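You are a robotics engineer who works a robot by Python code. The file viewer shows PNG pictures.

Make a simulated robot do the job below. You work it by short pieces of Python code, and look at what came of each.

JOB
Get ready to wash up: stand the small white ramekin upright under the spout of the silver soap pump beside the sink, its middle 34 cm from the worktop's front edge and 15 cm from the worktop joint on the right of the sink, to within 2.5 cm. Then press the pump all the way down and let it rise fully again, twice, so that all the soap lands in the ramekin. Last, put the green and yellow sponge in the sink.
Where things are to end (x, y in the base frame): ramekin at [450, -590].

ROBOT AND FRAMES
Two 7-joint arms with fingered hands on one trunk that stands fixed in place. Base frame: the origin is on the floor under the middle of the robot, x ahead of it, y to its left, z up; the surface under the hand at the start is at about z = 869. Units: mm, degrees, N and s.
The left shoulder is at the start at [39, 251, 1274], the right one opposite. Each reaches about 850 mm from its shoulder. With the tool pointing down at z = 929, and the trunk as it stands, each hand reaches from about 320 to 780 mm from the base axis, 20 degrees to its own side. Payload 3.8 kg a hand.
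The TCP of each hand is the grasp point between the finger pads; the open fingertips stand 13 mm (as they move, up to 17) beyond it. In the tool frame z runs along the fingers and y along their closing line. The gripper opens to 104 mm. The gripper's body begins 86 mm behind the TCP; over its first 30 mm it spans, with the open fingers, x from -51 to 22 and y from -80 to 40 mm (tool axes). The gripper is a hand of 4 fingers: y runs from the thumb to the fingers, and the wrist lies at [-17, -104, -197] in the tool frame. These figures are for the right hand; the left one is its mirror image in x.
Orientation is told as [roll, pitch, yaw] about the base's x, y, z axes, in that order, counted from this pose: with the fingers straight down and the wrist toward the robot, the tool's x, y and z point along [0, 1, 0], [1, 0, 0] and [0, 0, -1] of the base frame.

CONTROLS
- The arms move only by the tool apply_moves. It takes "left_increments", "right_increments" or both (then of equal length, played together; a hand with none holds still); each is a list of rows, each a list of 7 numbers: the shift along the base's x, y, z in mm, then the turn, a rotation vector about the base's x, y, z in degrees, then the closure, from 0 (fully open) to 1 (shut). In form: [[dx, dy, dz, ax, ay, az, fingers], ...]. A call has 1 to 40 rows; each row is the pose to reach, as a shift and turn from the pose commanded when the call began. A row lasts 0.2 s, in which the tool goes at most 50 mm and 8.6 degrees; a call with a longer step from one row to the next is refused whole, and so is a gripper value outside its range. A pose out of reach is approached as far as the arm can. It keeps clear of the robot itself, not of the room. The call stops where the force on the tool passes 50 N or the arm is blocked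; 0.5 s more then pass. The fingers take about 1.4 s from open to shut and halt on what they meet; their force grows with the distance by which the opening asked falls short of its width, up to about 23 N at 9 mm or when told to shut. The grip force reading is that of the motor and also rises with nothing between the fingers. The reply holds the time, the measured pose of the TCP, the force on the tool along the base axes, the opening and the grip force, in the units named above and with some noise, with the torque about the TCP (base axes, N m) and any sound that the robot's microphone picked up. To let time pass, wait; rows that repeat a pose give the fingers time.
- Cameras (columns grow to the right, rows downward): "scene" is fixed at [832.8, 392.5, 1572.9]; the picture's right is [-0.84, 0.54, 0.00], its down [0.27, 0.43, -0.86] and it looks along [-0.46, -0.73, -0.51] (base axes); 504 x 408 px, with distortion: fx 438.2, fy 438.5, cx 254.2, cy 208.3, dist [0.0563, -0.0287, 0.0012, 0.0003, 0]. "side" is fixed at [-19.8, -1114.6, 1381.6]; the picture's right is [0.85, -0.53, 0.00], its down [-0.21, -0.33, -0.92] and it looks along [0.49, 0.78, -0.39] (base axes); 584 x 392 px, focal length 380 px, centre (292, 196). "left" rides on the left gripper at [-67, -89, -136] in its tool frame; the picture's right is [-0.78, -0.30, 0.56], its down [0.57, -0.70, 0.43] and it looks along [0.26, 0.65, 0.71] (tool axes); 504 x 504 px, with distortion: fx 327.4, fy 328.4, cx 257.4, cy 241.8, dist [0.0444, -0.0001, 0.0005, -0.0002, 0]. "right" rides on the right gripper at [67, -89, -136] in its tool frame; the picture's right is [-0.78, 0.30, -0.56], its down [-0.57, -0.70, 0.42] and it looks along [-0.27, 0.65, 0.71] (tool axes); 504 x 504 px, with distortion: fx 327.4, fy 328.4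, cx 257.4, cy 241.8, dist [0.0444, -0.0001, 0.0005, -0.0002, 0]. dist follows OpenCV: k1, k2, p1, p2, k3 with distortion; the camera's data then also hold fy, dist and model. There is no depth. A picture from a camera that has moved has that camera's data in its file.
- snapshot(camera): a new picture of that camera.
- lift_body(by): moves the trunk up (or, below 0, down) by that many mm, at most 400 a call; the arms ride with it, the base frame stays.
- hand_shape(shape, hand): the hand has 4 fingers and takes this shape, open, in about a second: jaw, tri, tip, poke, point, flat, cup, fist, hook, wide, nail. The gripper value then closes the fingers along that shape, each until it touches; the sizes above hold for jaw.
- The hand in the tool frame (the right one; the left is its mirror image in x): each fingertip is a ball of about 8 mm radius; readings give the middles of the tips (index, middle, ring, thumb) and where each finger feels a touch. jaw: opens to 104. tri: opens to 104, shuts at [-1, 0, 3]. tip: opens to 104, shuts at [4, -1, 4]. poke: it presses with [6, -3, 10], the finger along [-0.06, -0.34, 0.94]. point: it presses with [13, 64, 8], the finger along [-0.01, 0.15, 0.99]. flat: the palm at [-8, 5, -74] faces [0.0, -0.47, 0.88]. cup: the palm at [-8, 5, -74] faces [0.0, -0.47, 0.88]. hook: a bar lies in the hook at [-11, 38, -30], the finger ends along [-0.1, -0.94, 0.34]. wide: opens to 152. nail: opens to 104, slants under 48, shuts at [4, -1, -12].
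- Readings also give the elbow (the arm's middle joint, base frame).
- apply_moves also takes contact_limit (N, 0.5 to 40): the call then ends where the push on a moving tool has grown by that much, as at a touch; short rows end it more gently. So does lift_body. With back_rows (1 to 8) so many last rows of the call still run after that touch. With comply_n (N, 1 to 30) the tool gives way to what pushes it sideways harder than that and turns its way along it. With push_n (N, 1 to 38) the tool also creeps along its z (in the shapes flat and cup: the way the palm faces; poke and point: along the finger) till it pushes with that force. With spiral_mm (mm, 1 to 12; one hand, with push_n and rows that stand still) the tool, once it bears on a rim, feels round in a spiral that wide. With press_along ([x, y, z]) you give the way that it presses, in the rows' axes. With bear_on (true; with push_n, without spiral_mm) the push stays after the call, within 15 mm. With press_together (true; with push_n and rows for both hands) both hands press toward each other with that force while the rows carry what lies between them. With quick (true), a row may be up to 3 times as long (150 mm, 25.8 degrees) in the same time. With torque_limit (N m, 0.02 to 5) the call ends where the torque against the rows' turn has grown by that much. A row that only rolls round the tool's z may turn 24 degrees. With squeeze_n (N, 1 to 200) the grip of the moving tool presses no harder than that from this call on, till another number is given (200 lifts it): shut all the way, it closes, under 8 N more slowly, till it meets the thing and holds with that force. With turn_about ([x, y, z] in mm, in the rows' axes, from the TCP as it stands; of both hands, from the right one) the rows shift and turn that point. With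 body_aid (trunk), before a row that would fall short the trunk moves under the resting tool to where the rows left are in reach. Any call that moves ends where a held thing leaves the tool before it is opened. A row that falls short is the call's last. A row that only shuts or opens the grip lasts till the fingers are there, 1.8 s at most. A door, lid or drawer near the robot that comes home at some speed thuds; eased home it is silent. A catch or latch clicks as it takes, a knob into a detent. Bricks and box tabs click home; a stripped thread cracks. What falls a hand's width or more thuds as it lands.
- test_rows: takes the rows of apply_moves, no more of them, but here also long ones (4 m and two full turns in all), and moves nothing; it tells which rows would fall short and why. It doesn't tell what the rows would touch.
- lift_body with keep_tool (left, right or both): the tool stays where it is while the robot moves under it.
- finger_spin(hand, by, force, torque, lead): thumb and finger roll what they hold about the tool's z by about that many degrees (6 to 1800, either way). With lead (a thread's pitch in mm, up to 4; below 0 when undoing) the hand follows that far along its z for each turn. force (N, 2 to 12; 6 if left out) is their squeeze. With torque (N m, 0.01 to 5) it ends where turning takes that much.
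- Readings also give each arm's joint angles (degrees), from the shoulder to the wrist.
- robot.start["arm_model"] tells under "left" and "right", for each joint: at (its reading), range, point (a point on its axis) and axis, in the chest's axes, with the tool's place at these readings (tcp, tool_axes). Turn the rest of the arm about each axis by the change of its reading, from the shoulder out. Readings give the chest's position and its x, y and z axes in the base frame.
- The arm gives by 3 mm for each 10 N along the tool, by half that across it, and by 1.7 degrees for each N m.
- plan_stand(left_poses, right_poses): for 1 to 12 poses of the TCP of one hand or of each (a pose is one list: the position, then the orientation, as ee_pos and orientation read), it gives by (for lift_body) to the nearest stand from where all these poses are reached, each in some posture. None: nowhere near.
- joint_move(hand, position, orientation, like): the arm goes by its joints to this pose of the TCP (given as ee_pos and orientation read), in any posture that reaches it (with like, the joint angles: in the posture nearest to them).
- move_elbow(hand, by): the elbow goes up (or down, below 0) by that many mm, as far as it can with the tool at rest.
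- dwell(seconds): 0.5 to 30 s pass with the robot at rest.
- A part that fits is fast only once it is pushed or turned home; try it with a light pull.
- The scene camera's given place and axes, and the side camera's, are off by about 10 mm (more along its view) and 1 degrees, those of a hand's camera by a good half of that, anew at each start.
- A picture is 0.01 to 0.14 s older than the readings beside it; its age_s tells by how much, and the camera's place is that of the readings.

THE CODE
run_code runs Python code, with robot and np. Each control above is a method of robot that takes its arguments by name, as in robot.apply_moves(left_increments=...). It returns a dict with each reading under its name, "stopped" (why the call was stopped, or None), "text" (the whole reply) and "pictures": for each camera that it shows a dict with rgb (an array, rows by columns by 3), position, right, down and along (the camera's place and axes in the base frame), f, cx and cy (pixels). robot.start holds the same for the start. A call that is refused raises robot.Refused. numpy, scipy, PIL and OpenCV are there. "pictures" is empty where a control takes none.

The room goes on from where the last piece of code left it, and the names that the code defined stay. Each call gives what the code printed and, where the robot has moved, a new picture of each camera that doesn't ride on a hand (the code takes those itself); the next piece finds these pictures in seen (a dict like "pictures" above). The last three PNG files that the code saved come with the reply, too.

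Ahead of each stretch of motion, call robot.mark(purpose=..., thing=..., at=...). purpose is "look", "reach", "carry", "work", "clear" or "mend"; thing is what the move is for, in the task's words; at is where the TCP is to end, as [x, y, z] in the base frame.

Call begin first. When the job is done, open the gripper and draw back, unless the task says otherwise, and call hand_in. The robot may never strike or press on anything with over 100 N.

Request:
begin()

```text
The code runs in /workdir/runs/start0.
time: 0.0
left_ee_pos: [430.8, -21.4, 1255.6]
left_orientation: [0.1, 0.1, 0.0]
left_wrist_force: [-0.2, -1.0, 0.4]
left_wrist_torque: [-0.02, 0.0, 0.04]
left_gripper_width: 103.5
left_grip_force: 0.0
left_shape: jaw
left_fingertips: [[-11.9, 58.3, 2.8], [10.9, 59.9, 4.0], [36.2, 60.3, 0.1], [-0.1, -59.9, 1.4]]
left_joint angles: [121.0, 13.0, -85.6, 105.8, -97.8, 94.6, -87.9]
left_elbow: [320.0, 293.3, 1427.0]
right_ee_pos: [356.9, -430.3, 1349.9]
right_orientation: [-0.1, 0.1, 0.1]
right_wrist_force: [0.6, -0.4, -0.3]
right_wrist_torque: [-0.01, -0.03, 0.0]
right_gripper_width: 103.3
right_grip_force: 0.1
right_shape: jaw
right_fingertips: [[12.1, 58.7, 3.1], [-10.9, 59.3, 4.2], [-35.0, 58.7, 0.2], [-1.0, -60.3, 1.4]]
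right_joint angles: [92.8, 76.2, -29.7, 112.0, 91.1, -115.3, 31.5]
right_elbow: [129.2, -559.2, 1300.9]
trunk travel left (down, up): [-425.0, 331.0]
chest position: [23.6, -2.2, 1274.0]
chest axes: [[0.9986, 0.0003, -0.0529], [-0.0002, 1.0, 0.0014], [0.0529, -0.0014, 0.9986]]
at 0 s; pictures: scene, side
```

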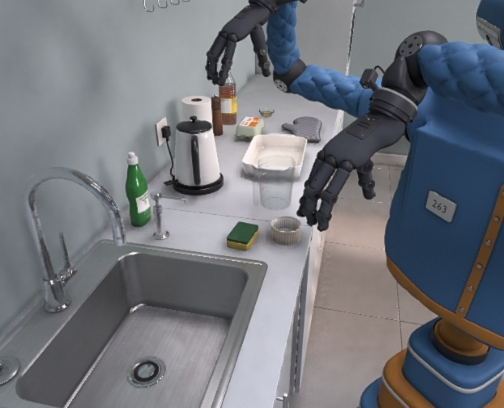

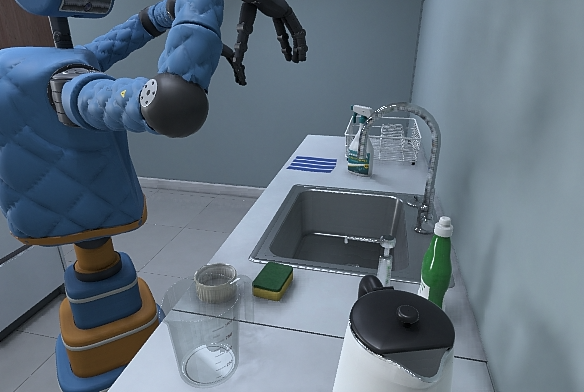

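```python
import numpy as np, cv2
from PIL import Image
print(robot.start.keys())
P={}
for c in ['scene','side','left','right']:
    r=robot.snapshot(camera=c)
    P[c]=r['pictures'][c]
    print(c,{k:v for k,v in P[c].items() if k!='rgb'})
def save(p,name,box=None,s=2):
    im=p['rgb'] if isinstance(p,dict) else p
    im=Image.fromarray(np.asarray(im).astype(np.uint8))
    if box: im=im.crop(box)
    im=im.resize((int(im.width*s),int(im.height*s)),Image.LANCZOS); im.save(name)
save(P['scene'],'a.png',(110,130,330,290),5)
save(P['side'],'b.png',(150,190,480,392),4)
Image.fromarray(np.hstack([P['left']['rgb'],P['right']['rgb']])).save('c.png')
print(robot.start['arm_model'])
```

```text
dict_keys(['stopped', 'text', 'time', 'left_ee_pos', 'left_orientation', 'left_wrist_force', 'left_wrist_torque', 'left_gripper_width', 'left_grip_force', 'left_shape', 'left_fingertips', 'left_joint angles', 'left_elbow', 'right_ee_pos', 'right_orientation', 'right_wrist_force', 'right_wrist_torque', 'right_gripper_width', 'right_grip_force', 'right_shape', 'right_fingertips', 'right_joint angles', 'right_elbow', 'trunk travel left (down, up)', 'chest position', 'chest axes', 'pictures', 'arm_model'])
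scene {'position': array([ 832.8,  392.5, 1572.9]), 'right': array([-0.8447,  0.5352,  0.    ]), 'down': array([ 0.2712,  0.4281, -0.8621]), 'along': array([-0.4614, -0.7282, -0.5068]), 'f': 438.2, 'cx': 254.2, 'cy': 208.3, 'fy': 438.5, 'dist': array([ 0.0563, -0.0287,  0.0012,  0.0003,  0.    ]), 'model': 'radial', 'age_s': 0.058}
side {'position': array([  -19.8, -1114.6,  1381.6]), 'right': array([ 0.8465, -0.5324,  0.    ]), 'down': array([-0.2083, -0.3313, -0.9202]), 'along': array([ 0.4899,  0.779 , -0.3913]), 'f': 380.1, 'cx': 292.0, 'cy': 196.0, 'age_s': 0.036}
left {'position': array([ 344. ,  -89.1, 1392.8]), 'right': array([-0.2948, -0.7751, -0.5589]), 'down': array([-0.7038,  0.5717, -0.4215]), 'along': array([ 0.6464,  0.2692, -0.714 ]), 'f': 327.4, 'cx': 257.4, 'cy': 241.8, 'fy': 328.4, 'dist': array([ 0.0444, -0.0001,  0.0005, -0.0002,  0.    ]), 'model': 'radial', 'age_s': 0.04}
right {'position': array([ 267.6, -363.3, 1486.5]), 'right': array([ 0.2976, -0.7756,  0.5566]), 'down': array([-0.7018, -0.5731, -0.4232]), 'along': array([ 0.6473, -0.2646, -0.7149]), 'f': 327.4, 'cx': 257.4, 'cy': 241.8, 'fy': 328.4, 'dist': array([ 0.0444, -0.0001,  0.0005, -0.0002,  0.    ]), 'model': 'radial', 'age_s': 0.03}
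{'left': {'at': [121.03, 13.04, -85.59, 105.76, -97.76, 94.62, -87.91], 'range': [[-66.0, 170.0], [-23.0, 147.0], [-147.0, 147.0], [2.0, 144.0], [-164.0, 164.0], [-115.0, 115.0], [-172.0, 172.0]], 'point': [[16.7, 183.5, 0.5], [16.7, 252.5, 0.4], [97.3, 274.4, 49.1], [289.9, 296.7, 168.3], [307.3, 200.5, 187.9], [291.2, -1.1, 196.0], [326.6, -1.1, 153.9]], 'axis': [[-0.0001, -1.0, 0.0014], [-0.5177, 0.0013, 0.8556], [-0.8335, -0.2263, -0.504], [0.531, -0.0762, -0.8439], [0.0795, 0.996, -0.04], [0.7642, -0.0352, 0.644], [-0.6444, 0.0012, 0.7647]], 'slides': [False, False, False, False, False, False, False], 'tcp': [406.2, -18.2, 5.5], 'tool_axes': [[-0.0003, 1.0, -0.0018], [0.9985, 0.0004, 0.0544], [0.0544, -0.0018, -0.9985]]}, 'right': {'at': [92.84, 76.16, -29.68, 112.02, 91.06, -115.32, 31.5], 'range': [[-66.0, 170.0], [-23.0, 147.0], [-147.0, 147.0], [2.0, 144.0], [-164.0, 164.0], [-115.0, 115.0], [-172.0, 172.0]], 'point': [[16.6, -179.8, 1.0], [16.6, -248.8, 1.1], [39.7, -342.7, 2.4], [106.5, -558.3, 32.0], [147.7, -538.4, 120.5], [211.2, -442.2, 286.9], [246.6, -442.3, 244.8]], 'axis': [[-0.0001, -1.0, 0.0014], [0.0521, -0.0014, -0.9986], [0.2388, -0.971, 0.0139], [-0.8682, -0.2071, 0.4509], [0.3136, 0.4751, 0.8222], [0.4005, -0.8512, 0.3391], [0.6441, -0.0016, -0.7649]], 'slides': [False, False, False, False, False, False, False], 'tcp': [326.1, -425.9, 96.3], 'tool_axes': [[-0.001, 1.0, -0.0029], [0.9985, 0.0011, 0.0541], [0.0541, -0.0029, -0.9985]]}}
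at 0 s; pictures: a.png, b.png, c.png
```

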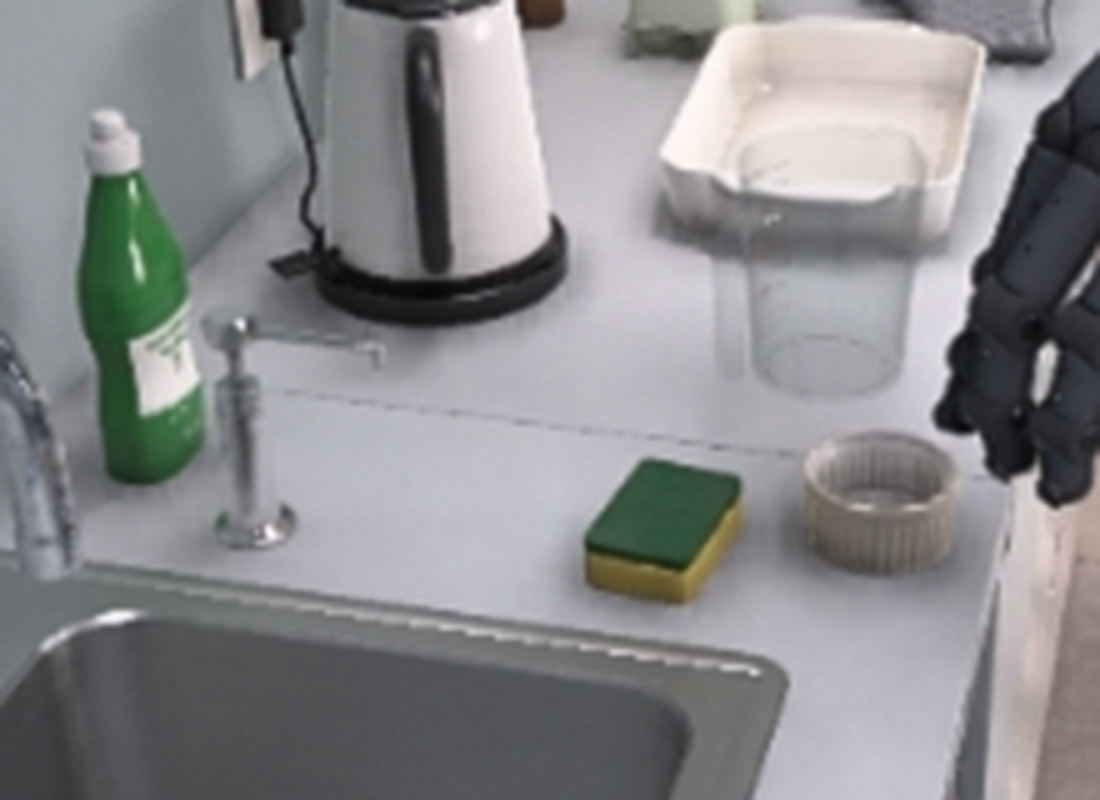

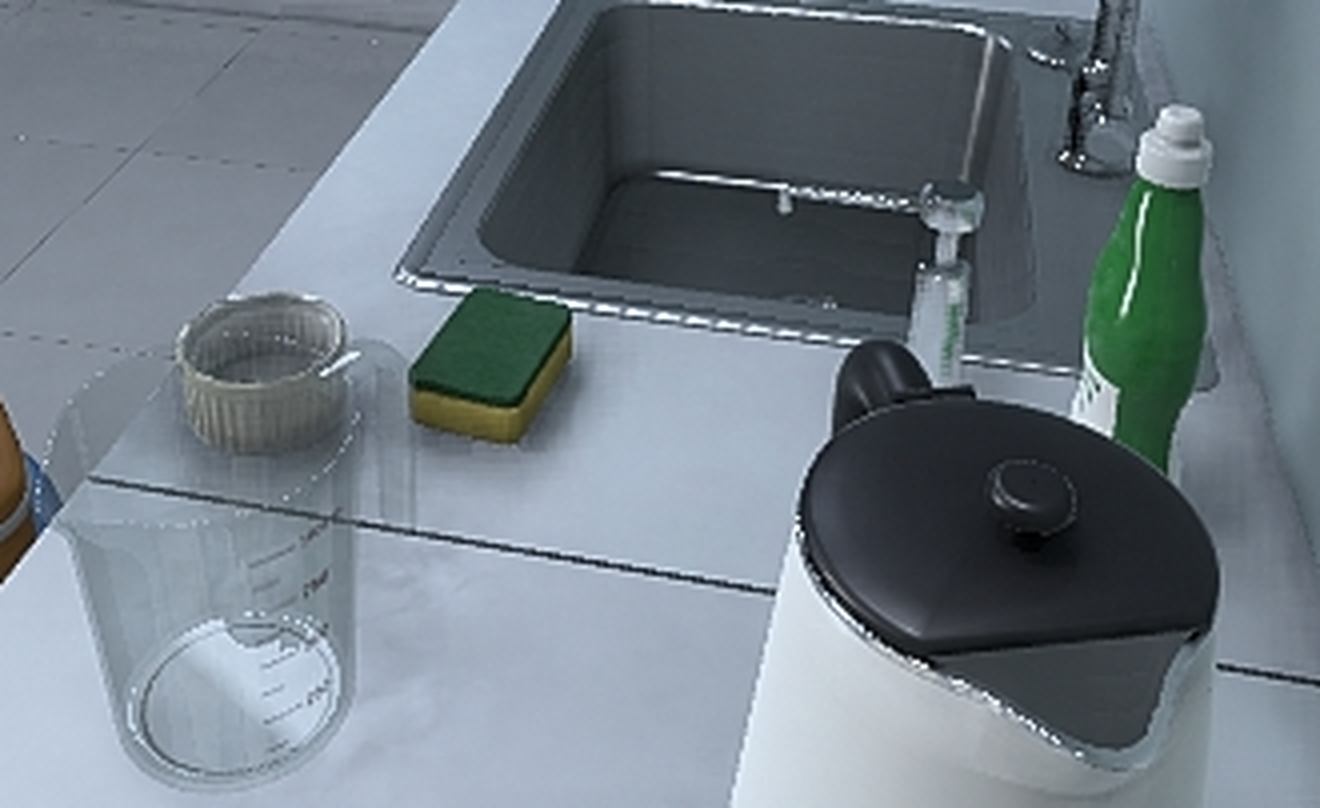

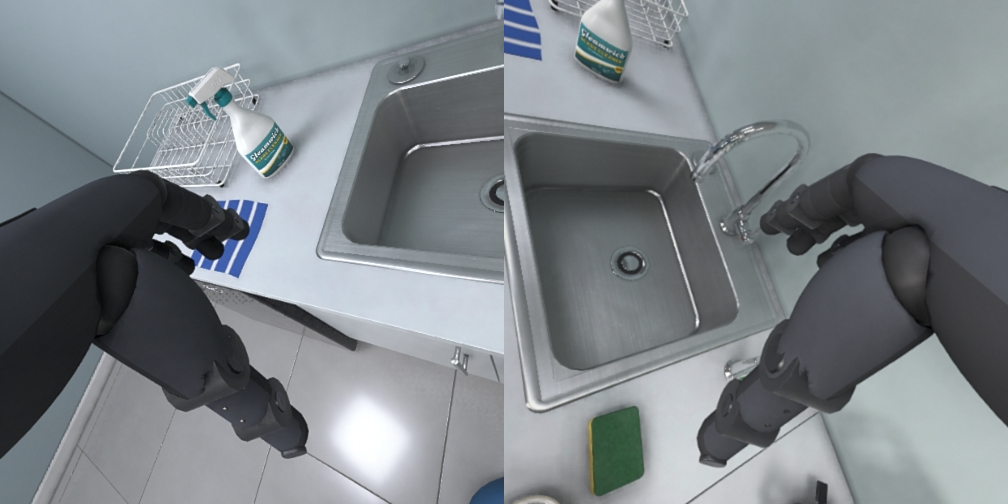

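```python
def ray(p,u,v):
    fx=p['f']; fy=p.get('fy',fx)
    if 'dist' in p:
        K=np.array([[fx,0,p['cx']],[0,fy,p['cy']],[0,0,1.]])
        x,y=cv2.undistortPoints(np.array([[[u,v]]],float),K,np.array(p['dist']))[0,0]
    else: x,y=(u-p['cx'])/fx,(v-p['cy'])/fy
    d=np.array(p['right'])*x+np.array(p['down'])*y+np.array(p['along'])
    return np.array(p['position'],float),d/np.linalg.norm(d)
def onz(p,u,v,z):
    o,d=ray(p,u,v); return o+d*(z-o[2])/d[2]
def proj(p,X):
    X=np.atleast_2d(np.array(X,float))-np.array(p['position'])
    c=np.stack([X@p['right'],X@p['down'],X@p['along']],1)
    fx=p['f']; fy=p.get('fy',fx)
    K=np.array([[fx,0,p['cx']],[0,fy,p['cy']],[0,0,1.]])
    return cv2.projectPoints(c,np.zeros(3),np.zeros(3),K,np.array(p.get('dist',np.zeros(5)),float))[0][:,0]
def tri(*obs):
    A=np.zeros((3,3));b=np.zeros(3);R=[]
    for p,u,v in obs:
        o,d=ray(p,u,v);M=np.eye(3)-np.outer(d,d);A+=M;b+=M@o;R.append((o,M))
    X=np.linalg.solve(A,b)
    return X.round(1),[round(float(np.linalg.norm(M@(X-o))),1) for o,M in R]
sc=lambda u,v:(P['scene'],110+u/5-.5,130+v/5-.5)
sd=lambda u,v:(P['side'],150+u/4-.5,190+v/4-.5)
rt=lambda u,v:(P['right'],u-504,v)
print('ramekin rim c',tri(sc(881,468),sd(262,340)))
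print('sponge top A',tri(sc(648,459),sd(519,406),rt(643,474)))
print('sponge top B',tri(sc(742,477),sd(408,381),rt(595,496)))
print('sponge top C',tri(sc(688,568),sd(476,288),rt(591,418)))
print('sponge top D',tri(sc(583,546),sd(574,306),rt(637,405)))
print('pump head',tri(sc(230,320),sd(951,192)))
print('spout tip',tri(sc(379,366),sd(785,213)))
print('spout bend',tri(sc(378,345),sd(785,190)))
print('pump body top',tri(sc(239,380),sd(944,265)))
print('bottle top',tri(sc(106,115),sd(1182,110)))
print('joint end',tri(sc(1010,480),sd(90,479)))
print('sink corner',tri(sc(785,668),sd(397,277),rt(530,411)))
for z in (869,):
  for n,o in [('joint end',sc(1010,480)),('joint',sc(270,390)),('edge',sc(945,795)),('pump base',sc(257,524)),('joint end sd',sd(90,479)),('joint sd',sd(770,591)),('joint sd2',sd(1318,683)),('edge sd',sd(447,0)),('edge sd',sd(0,590)),('jug sc',sc(829,367)),('jug sd',sd(235,700))]:
    print(n,onz(*o,z).round(0))
```

```text
ramekin rim c (array([ 201.3, -445.4,  908.5]), [4.1, 4.1])
sponge top A (array([ 296.2, -551.4,  893.1]), [8.0, 6.1, 2.5])
sponge top B (array([ 258.1, -503.4,  893.5]), [4.9, 4.6, 2.0])
sponge top C (array([ 331.3, -444.2,  892.8]), [5.4, 5.2, 2.4])
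sponge top D (array([ 369.1, -493.5,  894.1]), [6.3, 4.5, 3.4])
pump head (array([ 499.2, -644.2, 1001.8]), [4.1, 4.1])
spout tip (array([ 438.9, -587.7,  981.1]), [4.3, 4.3])
spout bend (array([ 438.6, -587. ,  994.5]), [4.2, 4.2])
pump body top (array([ 497.1, -647.3,  961.5]), [3.6, 3.6])
bottle top (array([ 517.8, -752.8, 1087.8]), [3.7, 3.7])
joint end (array([ 101.8, -449.7,  863.3]), [4.7, 4.7])
sink corner (array([ 314.9, -370.9,  866.1]), [3.9, 5.5, 3.3])
joint end [ 102. -443.  869.]
joint [ 432. -777.  869.]
edge [ 306. -240.  869.]
pump base [ 497. -638.  869.]
joint end sd [ 104. -461.  869.]
joint sd [ 346. -705.  869.]
joint sd2 [ 511. -872.  869.]
edge sd [560.  15. 869.]
edge sd [  47. -516.  869.]
jug sc [ 116. -611.  869.]
jug sd [ 116. -634.  869.]
at 0 s; pictures: none, as the robot has not moved
```

```python
from scipy.spatial.transform import Rotation as Rot, Slerp
R0=np.array([[0,1,0],[1,0,0],[0,0,-1.]]).T
def o2R(o): return Rot.from_euler('xyz',o,degrees=True).as_matrix()@R0
def R2o(R): return Rot.from_matrix(R@R0.T).as_euler('xyz',degrees=True)
def Rgrasp(yaw,tilt):
    R=o2R([0,0,yaw])
    return R@Rot.from_euler('y',tilt,degrees=True).as_matrix()  # z leans toward +x
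Rg=Rgrasp(-135,35); print(Rg.round(2),R2o(Rg))
for n,o in [('sc L',sc(804,468)),('sc R',sc(958,472)),('sc far',sc(881,431)),('sc near',sc(881,510)),('sd L',sd(178,345)),('sd R',sd(347,335)),('sd far',sd(270,293)),('sd near',sd(258,390))]:
    print(n,onz(*o,908.5).round(0))
print('bottom near sc',onz(*sc(881,573),865),'sd',onz(*sd(262,453),865))
S=lambda u,v:(P['scene'],u,v); D=lambda u,v:(P['side'],u,v); L=lambda u,v:(P['left'],u,v)
print('drain',tri(S(146,371),rt(630,263),L(500,194)))
print('faucet tip',tri(S(120,243),rt(696,176)))
print('faucet base',tri(S(57,305),D(424,229),rt(735,228)))
print('faucet top',tri(S(60,172),D(402,105),rt(785,126)))
print('kettle knob',tri(S(193,118),D(408,313)))
for n,o in [('sink in',rt(552,360)),('sink in',rt(745,320)),('sink in',rt(690,150)),('sink in',rt(512,130))]: print(n,onz(*o,869).round(0))
cur=robot.start
p0=np.array(cur['right_ee_pos']);Rc=o2R(cur['right_orientation'])
def row(p,R,g,p0,Rc): return list(np.array(p)-p0)+list(Rot.from_matrix(R@Rc.T).as_rotvec(degrees=True))+[g]
for yaw in (-135,-120,-105):
    Rg=Rgrasp(yaw,35)
    g=np.array([201,-445,900.]);pl=np.array([447,-589,900.])
    rows=[row(g-Rg[:,2]*120,Rg,0,p0,Rc),row(g,Rg,0,p0,Rc),row(g+[0,0,70],Rg,0,p0,Rc),row(pl-Rg[:,2]*50,Rg,0,p0,Rc),row(pl,Rg,0,p0,Rc)]
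    print(yaw,robot.test_rows(right_increments=rows)['text'])
    print(robot.plan_stand(right_poses=[list(g)+list(R2o(Rg)),list(pl)+list(R2o(Rg))])['text'])
```

```text
[[ 0.58 -0.71  0.41]
 [-0.58 -0.71 -0.41]
 [ 0.57  0.   -0.82]] [ 3.50000000e+01  1.27222187e-14 -1.35000000e+02]
sc L [ 234. -468.  908.]
sc R [ 163. -418.  908.]
sc far [ 173. -477.  908.]
sc near [ 222. -410.  908.]
sd L [ 165. -429.  908.]
sd R [ 245. -469.  908.]
sd far [ 225. -408.  908.]
sd near [ 186. -489.  908.]
bottom near sc [ 219.54941749 -410.76107621  865.        ] sd [ 186.85814217 -483.44902981  865.        ]
drain (array([ 674.1, -345. ,  703.6]), [5.8, 17.0, 21.1])
faucet tip (array([ 673.9, -359.9, 1070.7]), [1.9, 1.9])
faucet base (array([ 807.5, -504.7,  868.8]), [7.7, 3.6, 6.8])
faucet top (array([ 741.9, -427.1, 1214.6]), [1.8, 3.0, 2.3])
kettle knob (array([ 260. , -897.8, 1098.8]), [5.9, 5.9])
sink in [ 377. -354.  869.]
sink in [ 609. -628.  869.]
sink in [ 937. -309.  869.]
sink in [680. -51. 869.]
-135 right hand would fall short: row 1, 2, 3, 4, 5 (row 1: joint 4 at its end (1 is at the shoulder); short by 307.0 mm and 103.0 degrees; another posture of the arm reaches the last pose; with body_aid the robot looks for a place from which the rows are in reach)
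right fingertips at the last pose, as now bent (base frame): [[412.0, -637.0, 906.0], [398.0, -625.0, 892.0], [383.0, -608.0, 882.0], [488.0, -545.0, 901.0]]
by: 0.0
-120 right hand would fall short: row 1, 2, 3, 4, 5 (row 1: joint 4 at its end (1 is at the shoulder); short by 304.0 mm and 90.0 degrees; another posture of the arm reaches the last pose; with body_aid the robot looks for a place from which the rows are in reach)
right fingertips at the last pose, as now bent (base frame): [[426.0, -644.0, 906.0], [409.0, -636.0, 892.0], [391.0, -624.0, 882.0], [476.0, -535.0, 901.0]]
by: 0.0
-105 right hand would fall short: row 1, 2, 3, 4, 5 (row 1: joint 4 at its end (1 is at the shoulder); short by 297.0 mm and 78.0 degrees; another posture of the arm reaches the last pose; with body_aid the robot looks for a place from which the rows are in reach)
right fingertips at the last pose, as now bent (base frame): [[441.0, -647.0, 906.0], [423.0, -643.0, 892.0], [402.0, -637.0, 882.0], [461.0, -529.0, 901.0]]
by: 100.0
at 0 s; pictures: scene, side
```

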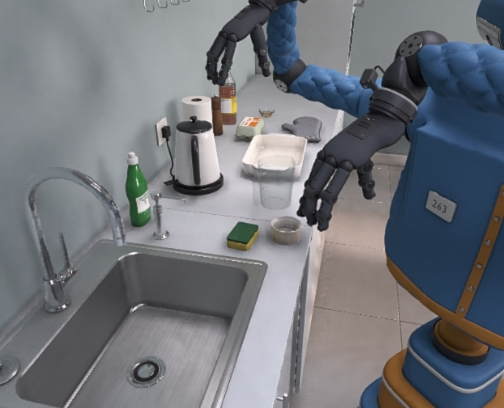

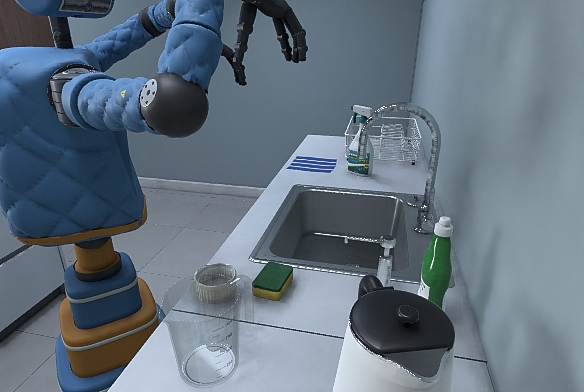

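```python
from scipy.optimize import least_squares
AM=robot.start['arm_model']['right']
def fk(q,chest=None,cax=None,am=AM):
    chest=np.array(robot.start['chest position'] if chest is None else chest,float)
    C=np.array(robot.start['chest axes'] if cax is None else cax).T
    R=np.eye(3);t=np.zeros(3);pts=[]
    for i in range(7):
        a=np.array(am['axis'][i]);a=a/np.linalg.norm(a);p=np.array(am['point'][i])
        pts.append(R@p+t)
        Ri=Rot.from_rotvec(a*np.radians(q[i]-am['at'][i])).as_matrix()
        t=t+R@(p-Ri@p);R=R@Ri
    tcp=R@np.array(am['tcp'])+t;Rt=R@np.array(am['tool_axes']).T
    return chest+C@tcp,C@Rt,np.array([chest+C@p for p in pts])
print(fk(AM['at']))
lo,hi=np.array(AM['range']).T
def ik(p,R,q0,chest=None,w=0.02):
    def f(q):
        a,b,_=fk(q,chest)
        return np.r_[a-p,Rot.from_matrix(b@R.T).as_rotvec(degrees=True)*3,w*(q-q0)]
    s=least_squares(f,np.clip(q0,lo+1,hi-1),bounds=(lo,hi))
    return s.x,np.linalg.norm(s.fun[:6])
rng=np.random.default_rng(0)
g=np.array([201,-445,900.]);pl=np.array([447,-589,900.])
for dz in (0,120):
  ch=np.array(robot.start['chest position'])+[0,0,dz]
  for yaw in (-135,-110):
    for nm,p in (('g',g),('pl',pl)):
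        print(dz,yaw,nm)
        for k in range(6):
            q0=np.array(AM['at']) if k==0 else rng.uniform(lo,hi)*0.7+0.15*(lo+hi)
            q,e=ik(p,Rgrasp(yaw,35),q0,ch)
            if e<2: 
                pts=fk(q,ch)[2];print('   ',k,q.round(0),'elbow',pts[3].round(0),'wrist',pts[5].round(0))
```

```text
(array([ 354.42291, -428.13699, 1352.31823]), array([[-0.00135201,  0.99996377,  0.00120419],
       [ 1.00000376,  0.00132381, -0.00148587],
       [-0.00144304,  0.00120515, -0.99996805]]), array([[  40.26562, -181.99642, 1273.86874],
       [  40.28471, -250.99656, 1273.872  ],
       [  63.43992, -344.89145, 1273.81673],
       [ 131.75536, -560.51285, 1299.53973],
       [ 177.57535, -540.72439, 1385.76421],
       [ 249.76977, -444.7383 , 1548.70678],
       [ 282.89314, -444.76874, 1504.79292]]))
0 -135 g
    1 [-30.  15.   0. 140. 141. 115. -41.] elbow [-104. -334.  996.] wrist [ 185. -282. 1051.]
    4 [  65.   69. -122.  140. -141.  115.   54.] elbow [ 156. -543. 1194.] wrist [ 186. -282. 1051.]
0 -135 pl
    0 [  33.   58.  -47.   89.   20. -105.  168.] elbow [ 154. -513. 1121.] wrist [ 432. -426. 1051.]
    1 [ 50. -19.  72.  89. -83. -52.  95.] elbow [ 277. -170. 1069.] wrist [ 431. -426. 1051.]
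    2 [  41.   61.  -59.   89. -154.  102.   -7.] elbow [ 163. -520. 1143.] wrist [ 431. -426. 1051.]
    4 [  77.   63. -109.   89.   45.  -92. -172.] elbow [ 203. -525. 1217.] wrist [ 431. -426. 1051.]
    5 [ 55. -21.  79.  89.  92.  46. -85.] elbow [ 291. -164. 1088.] wrist [ 431. -426. 1051.]
0 -110 g
0 -110 pl
    0 [ 27.  72. -52. 101.  18. -84. 162.] elbow [ 108. -549. 1168.] wrist [ 364. -448. 1051.]
    1 [  49.  -21.   79.  101.  134.   42. -136.] elbow [ 270. -164. 1063.] wrist [ 364. -448. 1051.]
    2 [ 86. -14. 124. 101. 164.  19. 158.] elbow [ 355. -200. 1218.] wrist [ 364. -448. 1051.]
    3 [ -65.  140.   -2.  101.   44.  -53. -148.] elbow [ 279. -460. 1338.] wrist [ 364. -448. 1051.]
    4 [ 62.  75. -94. 101.  25. -80. 172.] elbow [ 136. -554. 1213.] wrist [ 364. -448. 1051.]
    5 [  8.  15.  23. 101. 154.  79. -82.] elbow [  96. -344.  969.] wrist [ 364. -448. 1051.]
120 -135 g
    0 [ -26.   31.  -17.  117.  -24. -108.  172.] elbow [ -72. -408. 1134.] wrist [ 186. -282. 1051.]
    2 [-23. -23.  24. 117. -57. -69. 128.] elbow [ -69. -136. 1111.] wrist [ 186. -282. 1051.]
    3 [-23. -23.  24. 117. -57. -69. 128.] elbow [ -69. -136. 1111.] wrist [ 186. -282. 1051.]
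    5 [-30.   6.   2. 117. -42. -93. 149.] elbow [-108. -286. 1108.] wrist [ 186. -282. 1051.]
120 -135 pl
    0 [ 31.  46. -51.  67.  13. -89. 172.] elbow [ 170. -467. 1190.] wrist [ 432. -426. 1051.]
    1 [ 61. -13. 106.  68.  54.  27. -52.] elbow [ 307. -209. 1215.] wrist [ 431. -426. 1051.]
    2 [ 75.  -4. 134.  68. -10.  20. -10.] elbow [ 341. -248. 1274.] wrist [ 431. -426. 1051.]
    3 [  34.   47.  -57.   68. -163.   88.   -5.] elbow [ 176. -472. 1200.] wrist [ 431. -426. 1051.]
    4 [ 28.  -3.  43.  68. -66. -64. 123.] elbow [ 194. -253. 1109.] wrist [ 431. -426. 1051.]
    5 [  33.   47.  -56.   68. -164.   89.   -6.] elbow [ 175. -471. 1198.] wrist [ 431. -426. 1051.]
120 -110 g
    0 [-36.  45. -23. 122. -27. -92. 172.] elbow [ -85. -472. 1193.] wrist [ 118. -304. 1051.]
    1 [  61.   52. -147.  121. -164.  100.   56.] elbow [ 208. -494. 1262.] wrist [ 120. -302. 1051.]
    3 [-18.  60. -49. 122. 164.  99.  10.] elbow [  -6. -519. 1218.] wrist [ 118. -304. 1051.]
    4 [-33. -23.  28. 122. -41. -45. 107.] elbow [-117. -138. 1134.] wrist [ 118. -304. 1051.]
120 -110 pl
    0 [ 17.  55. -44.  81.   4. -73. 161.] elbow [ 111. -502. 1202.] wrist [ 364. -448. 1051.]
    1 [ 75.  -4. 134.  81.  32. -15. -69.] elbow [ 340. -248. 1272.] wrist [ 364. -448. 1051.]
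    2 [ 23.  57. -54.  81.   7. -72. 165.] elbow [ 123. -509. 1217.] wrist [ 364. -448. 1051.]
    3 [ 29. -12.  64.  81. -49. -37.  75.] elbow [ 194. -209. 1112.] wrist [ 364. -448. 1051.]
    4 [ 13.   2.  35.  81. 141.  53. -81.] elbow [ 119. -279. 1081.] wrist [ 364. -448. 1051.]
at 0 s; pictures: none, as the robot has not moved
```

```python
def ikm(p,R,q0,chest):
    mid=(lo+hi)/2;hw=(hi-lo)/2
    def f(q):
        a,b,_=fk(q,chest)
        return np.r_[a-p,Rot.from_matrix(b@R.T).as_rotvec(degrees=True)*3,0.8*((q-mid)/hw)**3]
    s=least_squares(f,np.clip(q0,lo+1,hi-1),bounds=(lo,hi))
    return s.x,np.linalg.norm(s.fun[:6])
for dz in (0,60,120):
  ch=np.array(robot.start['chest position'])+[0,0,dz]
  for yaw in (-75,-90):
    Rg=Rgrasp(yaw,35)
    for nm,p in (('g',g),('pre',g+[-30,0,90])):
        q,e=ikm(p,Rg,np.array([-30,40,0,120,0,-40,90.]),ch)
        pts=fk(q,ch)[2];print(dz,yaw,nm,round(e,1),q.round(0),'elbow',pts[3].round(0),'wrist',pts[5].round(0))
for yaw in (-60,-75,-90,-105):
    Rg=Rgrasp(yaw,35)
    print(yaw,robot.plan_stand(right_poses=[list(g)+list(R2o(Rg)),list(g+[-30,0,90])+list(R2o(Rg)),list(pl)+list(R2o(Rgrasp(-100,35)))])['text'])
    rows=[row([380,-500,1100],Rgrasp(yaw/2,20),0,p0,Rc),row([280,-470,1000],Rg,0,p0,Rc),row(g+[0,0,60],Rg,0,p0,Rc),row(g,Rg,0,p0,Rc),row(pl,Rgrasp(-100,35),0,p0,Rc)]
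    print(robot.test_rows(right_increments=rows)['text'])
```

```text
0 -75 g 0.0 [-53.  -5.  35. 143.  11. -43.  69.] elbow [-214. -242. 1074.] wrist [  52. -377. 1051.]
0 -75 pre 43.6 [-46. -15.  66. 144.  63. -55.  30.] elbow [-189. -191. 1054.] wrist [ -10. -425. 1103.]
0 -90 g 5.7 [-54.   0.  23. 144. -18. -53. 102.] elbow [-215. -265. 1075.] wrist [  72. -342. 1044.]
0 -90 pre 64.4 [-49. -23.  56. 144.  50. -38.  39.] elbow [-190. -148. 1071.] wrist [ -10. -387. 1071.]
60 -75 g 0.0 [-53.  -2.  28. 131.   2. -34.  77.] elbow [-211. -257. 1129.] wrist [  52. -377. 1051.]
60 -75 pre 13.0 [-48. -19.  52. 144.  40. -46.  38.] elbow [-190. -167. 1122.] wrist [  12. -387. 1127.]
60 -90 g 0.0 [-51.   0.  20. 134. -24. -47. 107.] elbow [-205. -263. 1123.] wrist [  75. -341. 1051.]
60 -90 pre 28.1 [-50. -23.  41. 144.  13. -37.  62.] elbow [-189. -143. 1132.] wrist [  25. -351. 1106.]
120 -75 g 0.0 [-49.   1.  24. 119.  -9. -26.  87.] elbow [-198. -268. 1175.] wrist [  52. -377. 1051.]
120 -75 pre 0.0 [-58.  -7.  34. 137.  13. -33.  67.] elbow [-228. -229. 1214.] wrist [  22. -377. 1141.]
120 -90 g 0.0 [-48.   1.  17. 121. -32. -40. 115.] elbow [-190. -264. 1167.] wrist [  75. -341. 1051.]
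120 -90 pre 0.0 [-58.  -4.  24. 140. -19. -45. 102.] elbow [-228. -240. 1213.] wrist [  45. -341. 1141.]
-60 by: 100.0
right hand would fall short: row 2, 3, 4 (row 2: joint 4 at its end (1 is at the shoulder); short by 24.0 mm and 6.0 degrees; another posture of the arm reaches the last pose; with body_aid the robot looks for a place from which the rows are in reach)
right fingertips at the last pose, as now bent (base frame): [[446.0, -647.0, 906.0], [428.0, -645.0, 892.0], [407.0, -640.0, 882.0], [456.0, -528.0, 901.0]]
-75 by: 100.0
right hand would fall short: row 2, 3, 4, 5 (row 2: joint 4 at its end (1 is at the shoulder); short by 68.0 mm and 19.0 degrees; another posture of the arm reaches the last pose; with body_aid the robot looks for a place from which the rows are in reach)
right fingertips at the last pose, as now bent (base frame): [[446.0, -647.0, 906.0], [428.0, -645.0, 892.0], [407.0, -640.0, 882.0], [456.0, -528.0, 901.0]]
-90 by: 100.0
right hand would fall short: row 2, 3, 4, 5 (row 2: joint 4 at its end (1 is at the shoulder); short by 89.0 mm and 29.0 degrees; another posture of the arm reaches the last pose; with body_aid the robot looks for a place from which the rows are in reach)
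right fingertips at the last pose, as now bent (base frame): [[446.0, -647.0, 906.0], [428.0, -645.0, 892.0], [407.0, -640.0, 882.0], [456.0, -528.0, 901.0]]
-105 by: 200.0
right hand would fall short: row 2, 3, 4, 5 (row 2: joint 4 at its end (1 is at the shoulder); short by 100.0 mm and 37.0 degrees; another posture of the arm reaches the last pose; with body_aid the robot looks for a place from which the rows are in reach)
right fingertips at the last pose, as now bent (base frame): [[446.0, -647.0, 906.0], [428.0, -645.0, 892.0], [407.0, -640.0, 882.0], [456.0, -528.0, 901.0]]
at 0 s; pictures: scene, side
```

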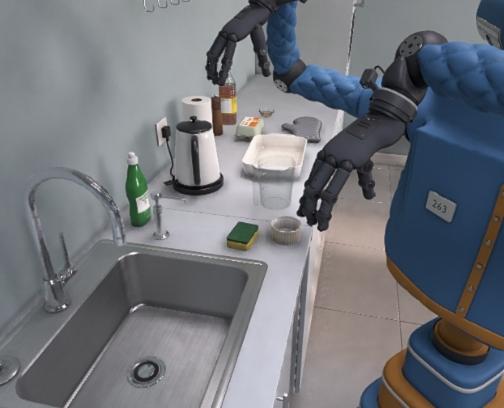

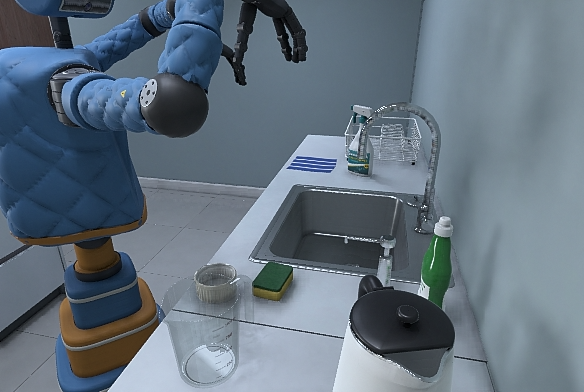

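```python
robot.mark(purpose='reach',thing='small white ramekin',at=[201,-445,900])
cur=robot.lift_body(by=140,keep_tool='right')
print(cur['text'])
def state(c=None):
    c=c or cur
    return np.array(c['right_ee_pos']),o2R(c['right_orientation'])
p0,Rc=state()
for yaw in (-80,-90):
    Rg=Rgrasp(yaw,35)
    rows=[row([330,-460,1150],Rgrasp(yaw/2,18),0,p0,Rc),row([225,-450,1000],Rg,0,p0,Rc),row(g+[0,0,60],Rg,0,p0,Rc),row(g,Rg,0,p0,Rc),row(g+[0,0,60],Rg,0,p0,Rc),row(pl,Rgrasp(-100,35),0,p0,Rc)]
    print(robot.test_rows(right_increments=rows)['text'])
```

```text
time: 2.7
left_ee_pos: [431.7, -21.9, 1395.9]
left_orientation: [0.1, 0.1, 0.0]
left_wrist_force: [-0.2, -0.3, 0.2]
left_wrist_torque: [-0.04, 0.01, 0.03]
left_gripper_width: 103.5
left_grip_force: 0.0
left_shape: jaw
left_fingertips: [[-11.9, 58.3, 2.8], [10.9, 59.9, 4.0], [36.2, 60.3, 0.1], [-0.1, -59.9, 1.4]]
left_joint angles: [116.3, 12.8, -84.3, 103.1, -100.1, 95.6, -90.7]
left_elbow: [311.9, 295.4, 1557.2]
right_ee_pos: [356.5, -429.4, 1348.7]
right_orientation: [-0.1, 0.2, 0.1]
right_wrist_force: [0.3, -0.5, 0.0]
right_wrist_torque: [0.02, -0.02, 0.0]
right_gripper_width: 103.6
right_grip_force: 0.0
right_shape: jaw
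right_fingertips: [[12.1, 58.7, 3.1], [-10.9, 59.3, 4.2], [-35.0, 59.2, 0.3], [-1.0, -60.3, 1.4]]
right_joint angles: [71.1, 99.6, -44.3, 127.8, 90.0, -76.9, 31.7]
right_elbow: [-0.0, -571.0, 1445.2]
trunk travel left (down, up): [-565.0, 191.0]
chest position: [6.4, -1.7, 1411.6]
chest axes: [[0.9999, 0.0, -0.012], [0.0, 1.0, 0.0015], [0.012, -0.0015, 0.9999]]
right hand would fall short: row 2, 3, 4, 5, 6 (row 2: joint 3, 7 at its end (1 is at the shoulder); short by 36.0 mm and 8.0 degrees; another posture of the arm reaches the last pose; with body_aid the robot looks for a place from which the rows are in reach)
right fingertips at the last pose, as now bent (base frame): [[447.0, -648.0, 908.0], [428.0, -646.0, 894.0], [407.0, -642.0, 883.0], [457.0, -529.0, 902.0]]
right hand would fall short: row 2, 3, 4, 5, 6 (row 2: joint 3, 7 at its end (1 is at the shoulder); short by 49.0 mm and 13.0 degrees; another posture of the arm reaches the last pose; with body_aid the robot looks for a place from which the rows are in reach)
right fingertips at the last pose, as now bent (base frame): [[447.0, -648.0, 908.0], [428.0, -646.0, 894.0], [407.0, -642.0, 883.0], [457.0, -529.0, 902.0]]
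at 3 s; pictures: scene, side
```

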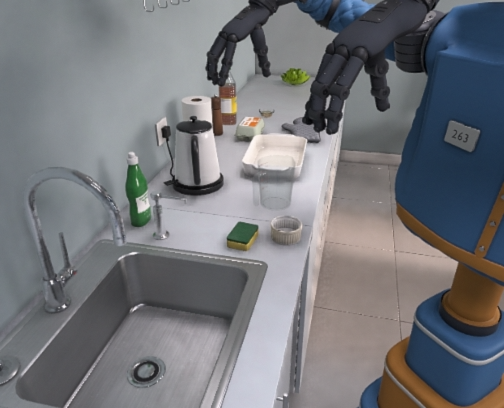

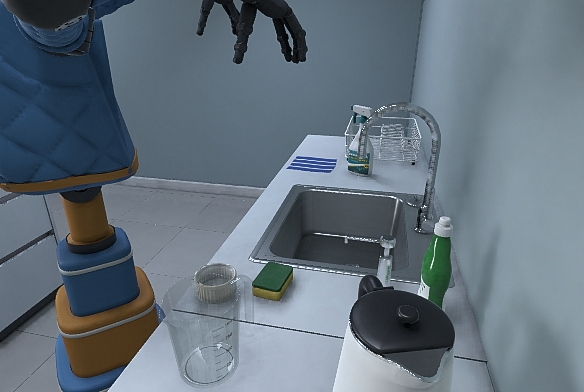

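```python
ch=np.array(cur['chest position']);cax=cur['chest axes']
_fk=fk
def fkc(q): return _fk(q,cur['chest position'],cur['chest axes'])
def ikm(p,R,q0,wm=0.8,wq=0.0):
    mid=(lo+hi)/2;hw=(hi-lo)/2
    def f(q):
        a,b,_=fkc(q)
        return np.r_[a-p,Rot.from_matrix(b@R.T).as_rotvec(degrees=True)*3,wm*((q-mid)/hw)**3,wq*(q-q0)]
    s=least_squares(f,np.clip(q0,lo+1,hi-1),bounds=(lo,hi))
    return s.x,np.linalg.norm(s.fun[:6])
qc=np.array(cur['right_joint angles'])
Rg=Rgrasp(-85,35)
pre=np.array([205,-447,985.])
for q0 in ([-50,5,20,130,-10,-40,100.],[-45,25,-5,130,-20,-60,130.]):
  for wq in (0,0.02):
    q,e=ikm(pre,Rg,np.array(q0),wq=wq);print(q.round(0),round(e,2))
    for s in np.linspace(0,1,7):
        a,b,pts=fkc(qc+(q-qc)*s);print('  ',a.round(0),R2o(b).round(0),'el',pts[3].round(0),'wr',pts[5].round(0))
```

```text
[-51.   1.  23. 134. -16. -46.  97.] 0.0
   [ 353. -428. 1351.] [-0. -0.  0.] el [-1.000e+00 -5.720e+02  1.443e+03] wr [ 248. -445. 1547.]
   [ 424. -354. 1298.] [ 4. -5.  4.] el [  81. -569. 1396.] wr [ 304. -390. 1483.]
   [ 461. -279. 1244.] [ 17. -11.   0.] el [ 116. -542. 1306.] wr [ 324. -351. 1405.]
   [ 469. -244. 1194.] [ 34. -11. -14.] el [  87. -495. 1209.] wr [ 311. -333. 1323.]
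   [ 449. -272. 1130.] [ 47.  -5. -35.] el [   3. -429. 1143.] wr [ 267. -333. 1244.]
   [ 370. -352. 1047.] [ 46.   3. -60.] el [-109. -352. 1134.] wr [ 187. -343. 1175.]
   [ 205. -447.  985.] [ 35.  -0. -85.] el [-211. -266. 1189.] wr [  70. -354. 1136.]
[-51.   2.  22. 134. -17. -46.  98.] 0.01
   [ 353. -428. 1351.] [-0. -0.  0.] el [-1.000e+00 -5.720e+02  1.443e+03] wr [ 248. -445. 1547.]
   [ 424. -355. 1298.] [ 3. -5.  3.] el [  80. -569. 1397.] wr [ 304. -390. 1483.]
   [ 460. -281. 1242.] [ 17. -10.  -0.] el [ 115. -543. 1307.] wr [ 324. -352. 1404.]
   [ 469. -246. 1191.] [ 34. -11. -14.] el [  86. -496. 1211.] wr [ 311. -333. 1322.]
   [ 448. -273. 1127.] [ 46.  -4. -35.] el [   2. -432. 1145.] wr [ 266. -333. 1243.]
   [ 368. -352. 1045.] [ 46.   3. -60.] el [-110. -355. 1136.] wr [ 186. -343. 1174.]
   [ 205. -447.  985.] [ 35.   0. -85.] el [-212. -271. 1190.] wr [  70. -354. 1136.]
[-51.   1.  23. 134. -16. -46.  97.] 0.0
   [ 353. -428. 1351.] [-0. -0.  0.] el [-1.000e+00 -5.720e+02  1.443e+03] wr [ 248. -445. 1547.]
   [ 424. -354. 1298.] [ 4. -5.  4.] el [  81. -569. 1396.] wr [ 304. -390. 1483.]
   [ 461. -279. 1244.] [ 17. -11.   0.] el [ 116. -542. 1306.] wr [ 324. -351. 1405.]
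   [ 469. -244. 1194.] [ 34. -11. -14.] el [  87. -495. 1209.] wr [ 311. -333. 1323.]
   [ 449. -272. 1130.] [ 47.  -5. -35.] el [   3. -429. 1143.] wr [ 267. -333. 1244.]
   [ 370. -352. 1047.] [ 46.   3. -60.] el [-109. -352. 1134.] wr [ 187. -343. 1175.]
   [ 205. -447.  985.] [ 35.  -0. -85.] el [-211. -266. 1189.] wr [  70. -354. 1136.]
[-57.  22.  12. 134. -26. -55. 126.] 0.01
   [ 353. -428. 1351.] [-0. -0.  0.] el [-1.000e+00 -5.720e+02  1.443e+03] wr [ 248. -445. 1547.]
   [ 415. -383. 1284.] [ 2. -2. -4.] el [  66. -571. 1407.] wr [ 301. -400. 1475.]
   [ 446. -331. 1209.] [ 12.  -5. -11.] el [  94. -557. 1334.] wr [ 318. -366. 1389.]
   [ 445. -300. 1139.] [ 25.  -4. -24.] el [  69. -528. 1253.] wr [ 300. -345. 1302.]
   [ 412. -311. 1072.] [ 36.   1. -42.] el [  -6. -488. 1194.] wr [ 251. -338. 1225.]
   [ 334. -367. 1013.] [ 38.   5. -64.] el [-110. -438. 1184.] wr [ 173. -342. 1165.]
   [ 205. -447.  985.] [ 35.  -0. -85.] el [-213. -379. 1231.] wr [  70. -354. 1136.]
at 3 s; pictures: none, as the robot has not moved
```

```python
robot.mark(purpose='reach',thing='small white ramekin',at=[201,-445,900])
cur=robot.joint_move(hand='right',position=pre.tolist(),orientation=R2o(Rg).tolist(),like=[-55,16,15,134,-23,-52,118])
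def show(c):
    for k in ['stopped','time','right_ee_pos','right_orientation','right_wrist_force','right_wrist_torque','right_gripper_width','right_grip_force','right_fingertips','right_joint angles','right_elbow','chest position']: print(k,c.get(k))
    for k in c:
        if 'touch' in k or 'sound' in k: print(k,c[k])
show(cur)
H1=robot.snapshot(camera='right')['pictures']['right']
save(H1,'a.png',None,2)
print({k:v for k,v in H1.items() if k!='rgb'})
```

```text
stopped None
time 8.4
right_ee_pos [204.0, -447.5, 985.3]
right_orientation [34.8, 0.1, -85.0]
right_wrist_force [0.1, 0.9, -0.3]
right_wrist_torque [0.01, 0.03, -0.02]
right_gripper_width 103.6
right_grip_force 0.1
right_fingertips [[12.1, 58.7, 3.1], [-10.9, 59.3, 4.2], [-35.0, 59.2, 0.3], [-1.0, -60.3, 1.4]]
right_joint angles [-55.1, 11.8, 17.0, 134.1, -22.1, -50.2, 112.5]
right_elbow [-218.7, -323.6, 1213.4]
chest position [4.7, -0.4, 1413.2]
{'position': array([ 173.6, -362.1, 1136.1]), 'right': array([-0.9247, -0.3804,  0.0122]), 'down': array([-0.2889,  0.6807, -0.6733]), 'along': array([ 0.2478, -0.6261, -0.7394]), 'f': 327.4, 'cx': 257.4, 'cy': 241.8, 'fy': 328.4, 'dist': array([ 0.0444, -0.0001,  0.0005, -0.0002,  0.    ]), 'model': 'radial', 'age_s': 0.051}
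at 8 s; pictures: scene, side, a.png
```

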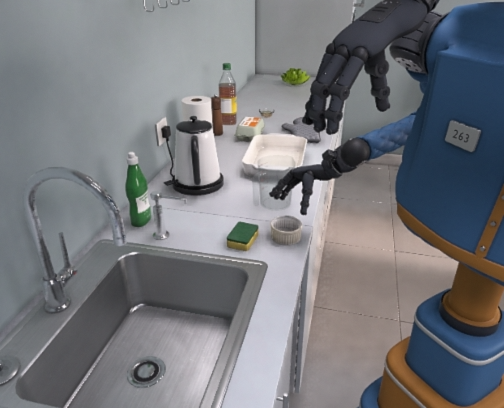

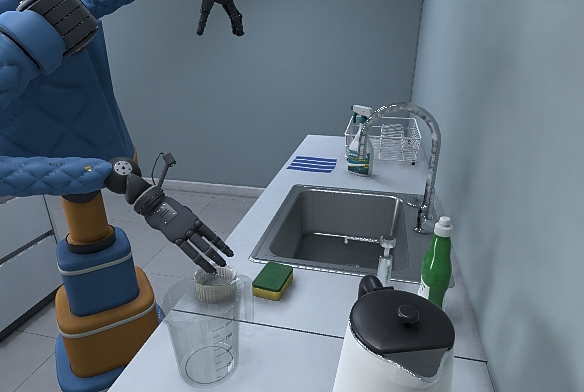

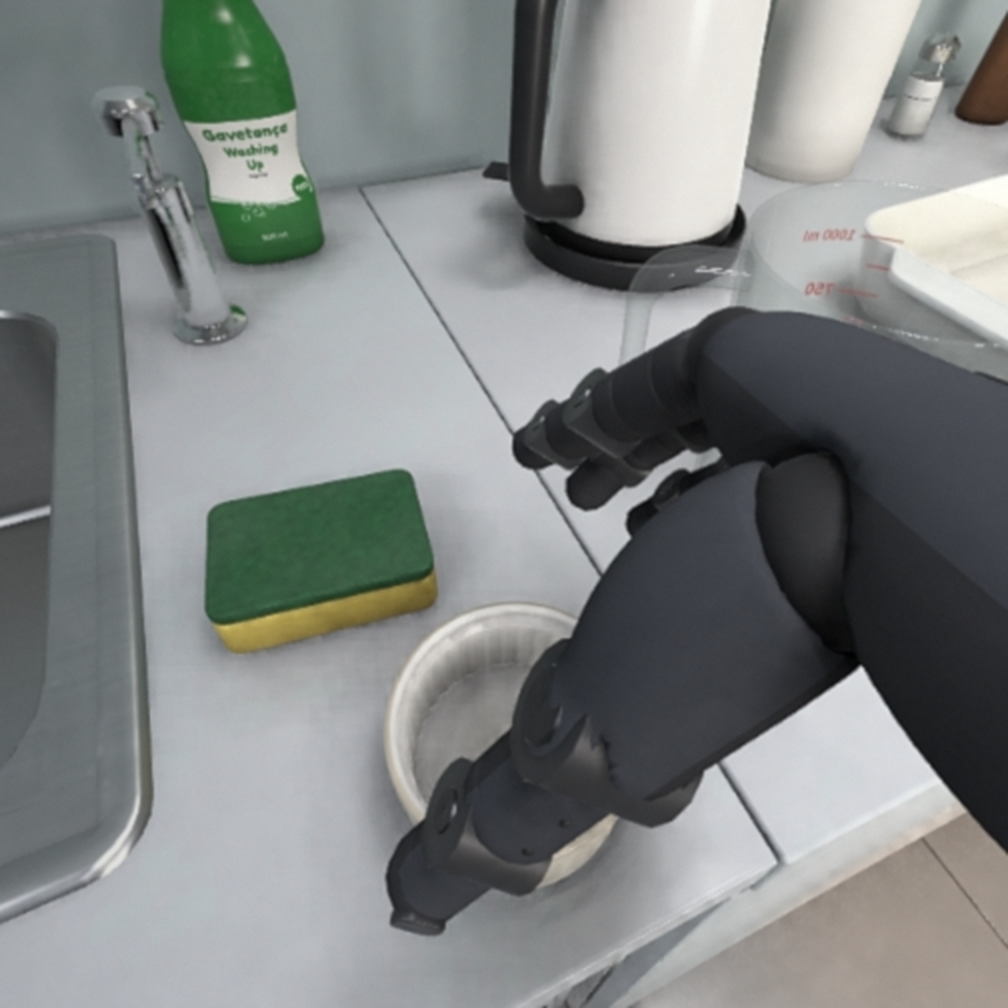

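```python
h1=lambda u,v:(H1,u/2-.5,v/2-.5)
p0,Rc=state()
tips=np.array(cur['right_fingertips'])@Rc.T+p0
print('tips px',(proj(H1,tips)+.5)*2)
rim=[(385,730),(392,685),(415,650),(455,618),(505,602),(550,606),(575,617),(392,780),(412,818)]
def circ(pts):
    pts=np.array(pts)[:,:2];A=np.c_[2*pts,np.ones(len(pts))];s=np.linalg.lstsq(A,(pts**2).sum(1),rcond=None)[0]
    return s[:2].round(1),np.sqrt(s[2]+s[:2]@s[:2]).round(1)
for z in (905,910,915): print(z,circ([onz(*h1(*r),z) for r in rim]))
print('A',tri(h1(410,467),sc(648,459),sd(519,406),rt(643,474)),onz(*h1(410,467),897).round(0))
print('B',tri(h1(436,571),sc(742,477),sd(408,381),rt(595,496)),onz(*h1(436,571),897).round(0))
print('C',tri(h1(205,627),sc(688,568),sd(476,288),rt(591,418)),onz(*h1(205,627),897).round(0))
print('D',tri(h1(207,505),sc(583,546),sd(574,306),rt(637,405)),onz(*h1(207,505),897).round(0))
print('joint end',tri(h1(781,863),sc(1010,480),sd(90,479)),onz(*h1(781,863),869).round(0),'joint back',onz(*h1(360,187),869).round(0),'edge',onz(*h1(510,1006),869).round(0))
print('pump base',onz(*h1(210,322),872).round(0),tri(h1(210,322),sc(257,524)))
print('head',tri(h1(125,97),sc(230,320),sd(951,192)))
save(H1,'a.png',(20,20,150,190),7)
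S2=seen['scene'];D2=seen['side']
save(S2,'b.png',(240,150,340,260),8);save(D2,'c.png',(160,210,300,320),7)
print('scene',(proj(S2,tips)+.5-[240,150])*8);print('side',(proj(D2,tips)+.5-[160,210])*7)
```

```text
tips px [[543.72468039 446.31467707]
 [595.48374956 487.64857038]
 [656.45681863 524.13455066]
 [439.45905524 871.55098249]]
905 (array([ 207.9, -454.1]), np.float64(47.3))
910 (array([ 207.1, -452.1]), np.float64(46.3))
915 (array([ 206.4, -450.1]), np.float64(45.3))
A (array([ 298.7, -550.8,  896.2]), [8.0, 10.3, 4.9, 2.7]) [ 307. -555.  897.]
B (array([ 260.5, -502.7,  895.4]), [6.3, 6.6, 3.1, 3.7]) [ 267. -503.  897.]
C (array([ 333.5, -443.2,  895.4]), [6.4, 7.0, 3.8, 4.5]) [ 340. -443.  897.]
D (array([ 371.5, -492.3,  897.7]), [8.2, 8.6, 2.9, 4.9]) [ 383. -496.  897.]
joint end (array([ 102.4, -453.7,  864.4]), [4.9, 7.3, 2.9]) [ 106. -456.  869.] joint back [ 534. -873.  869.] edge [ 180. -383.  869.]
pump base [ 513. -643.  872.] (array([ 500.6, -631.1,  878.2]), [3.7, 3.7])
head (array([ 502.1, -640.9, 1005.1]), [6.1, 6.1, 5.1])
scene [[221.9400998  335.71319398]
 [260.28867241 355.11017896]
 [307.09358092 363.220323  ]
 [475.28488485 476.84285425]]
side [[496.31758111 293.00549405]
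 [442.37100373 358.15701594]
 [373.12607659 417.10690961]
 [278.81468739 161.33078517]]
at 8 s; pictures: a.png, b.png, c.png
```

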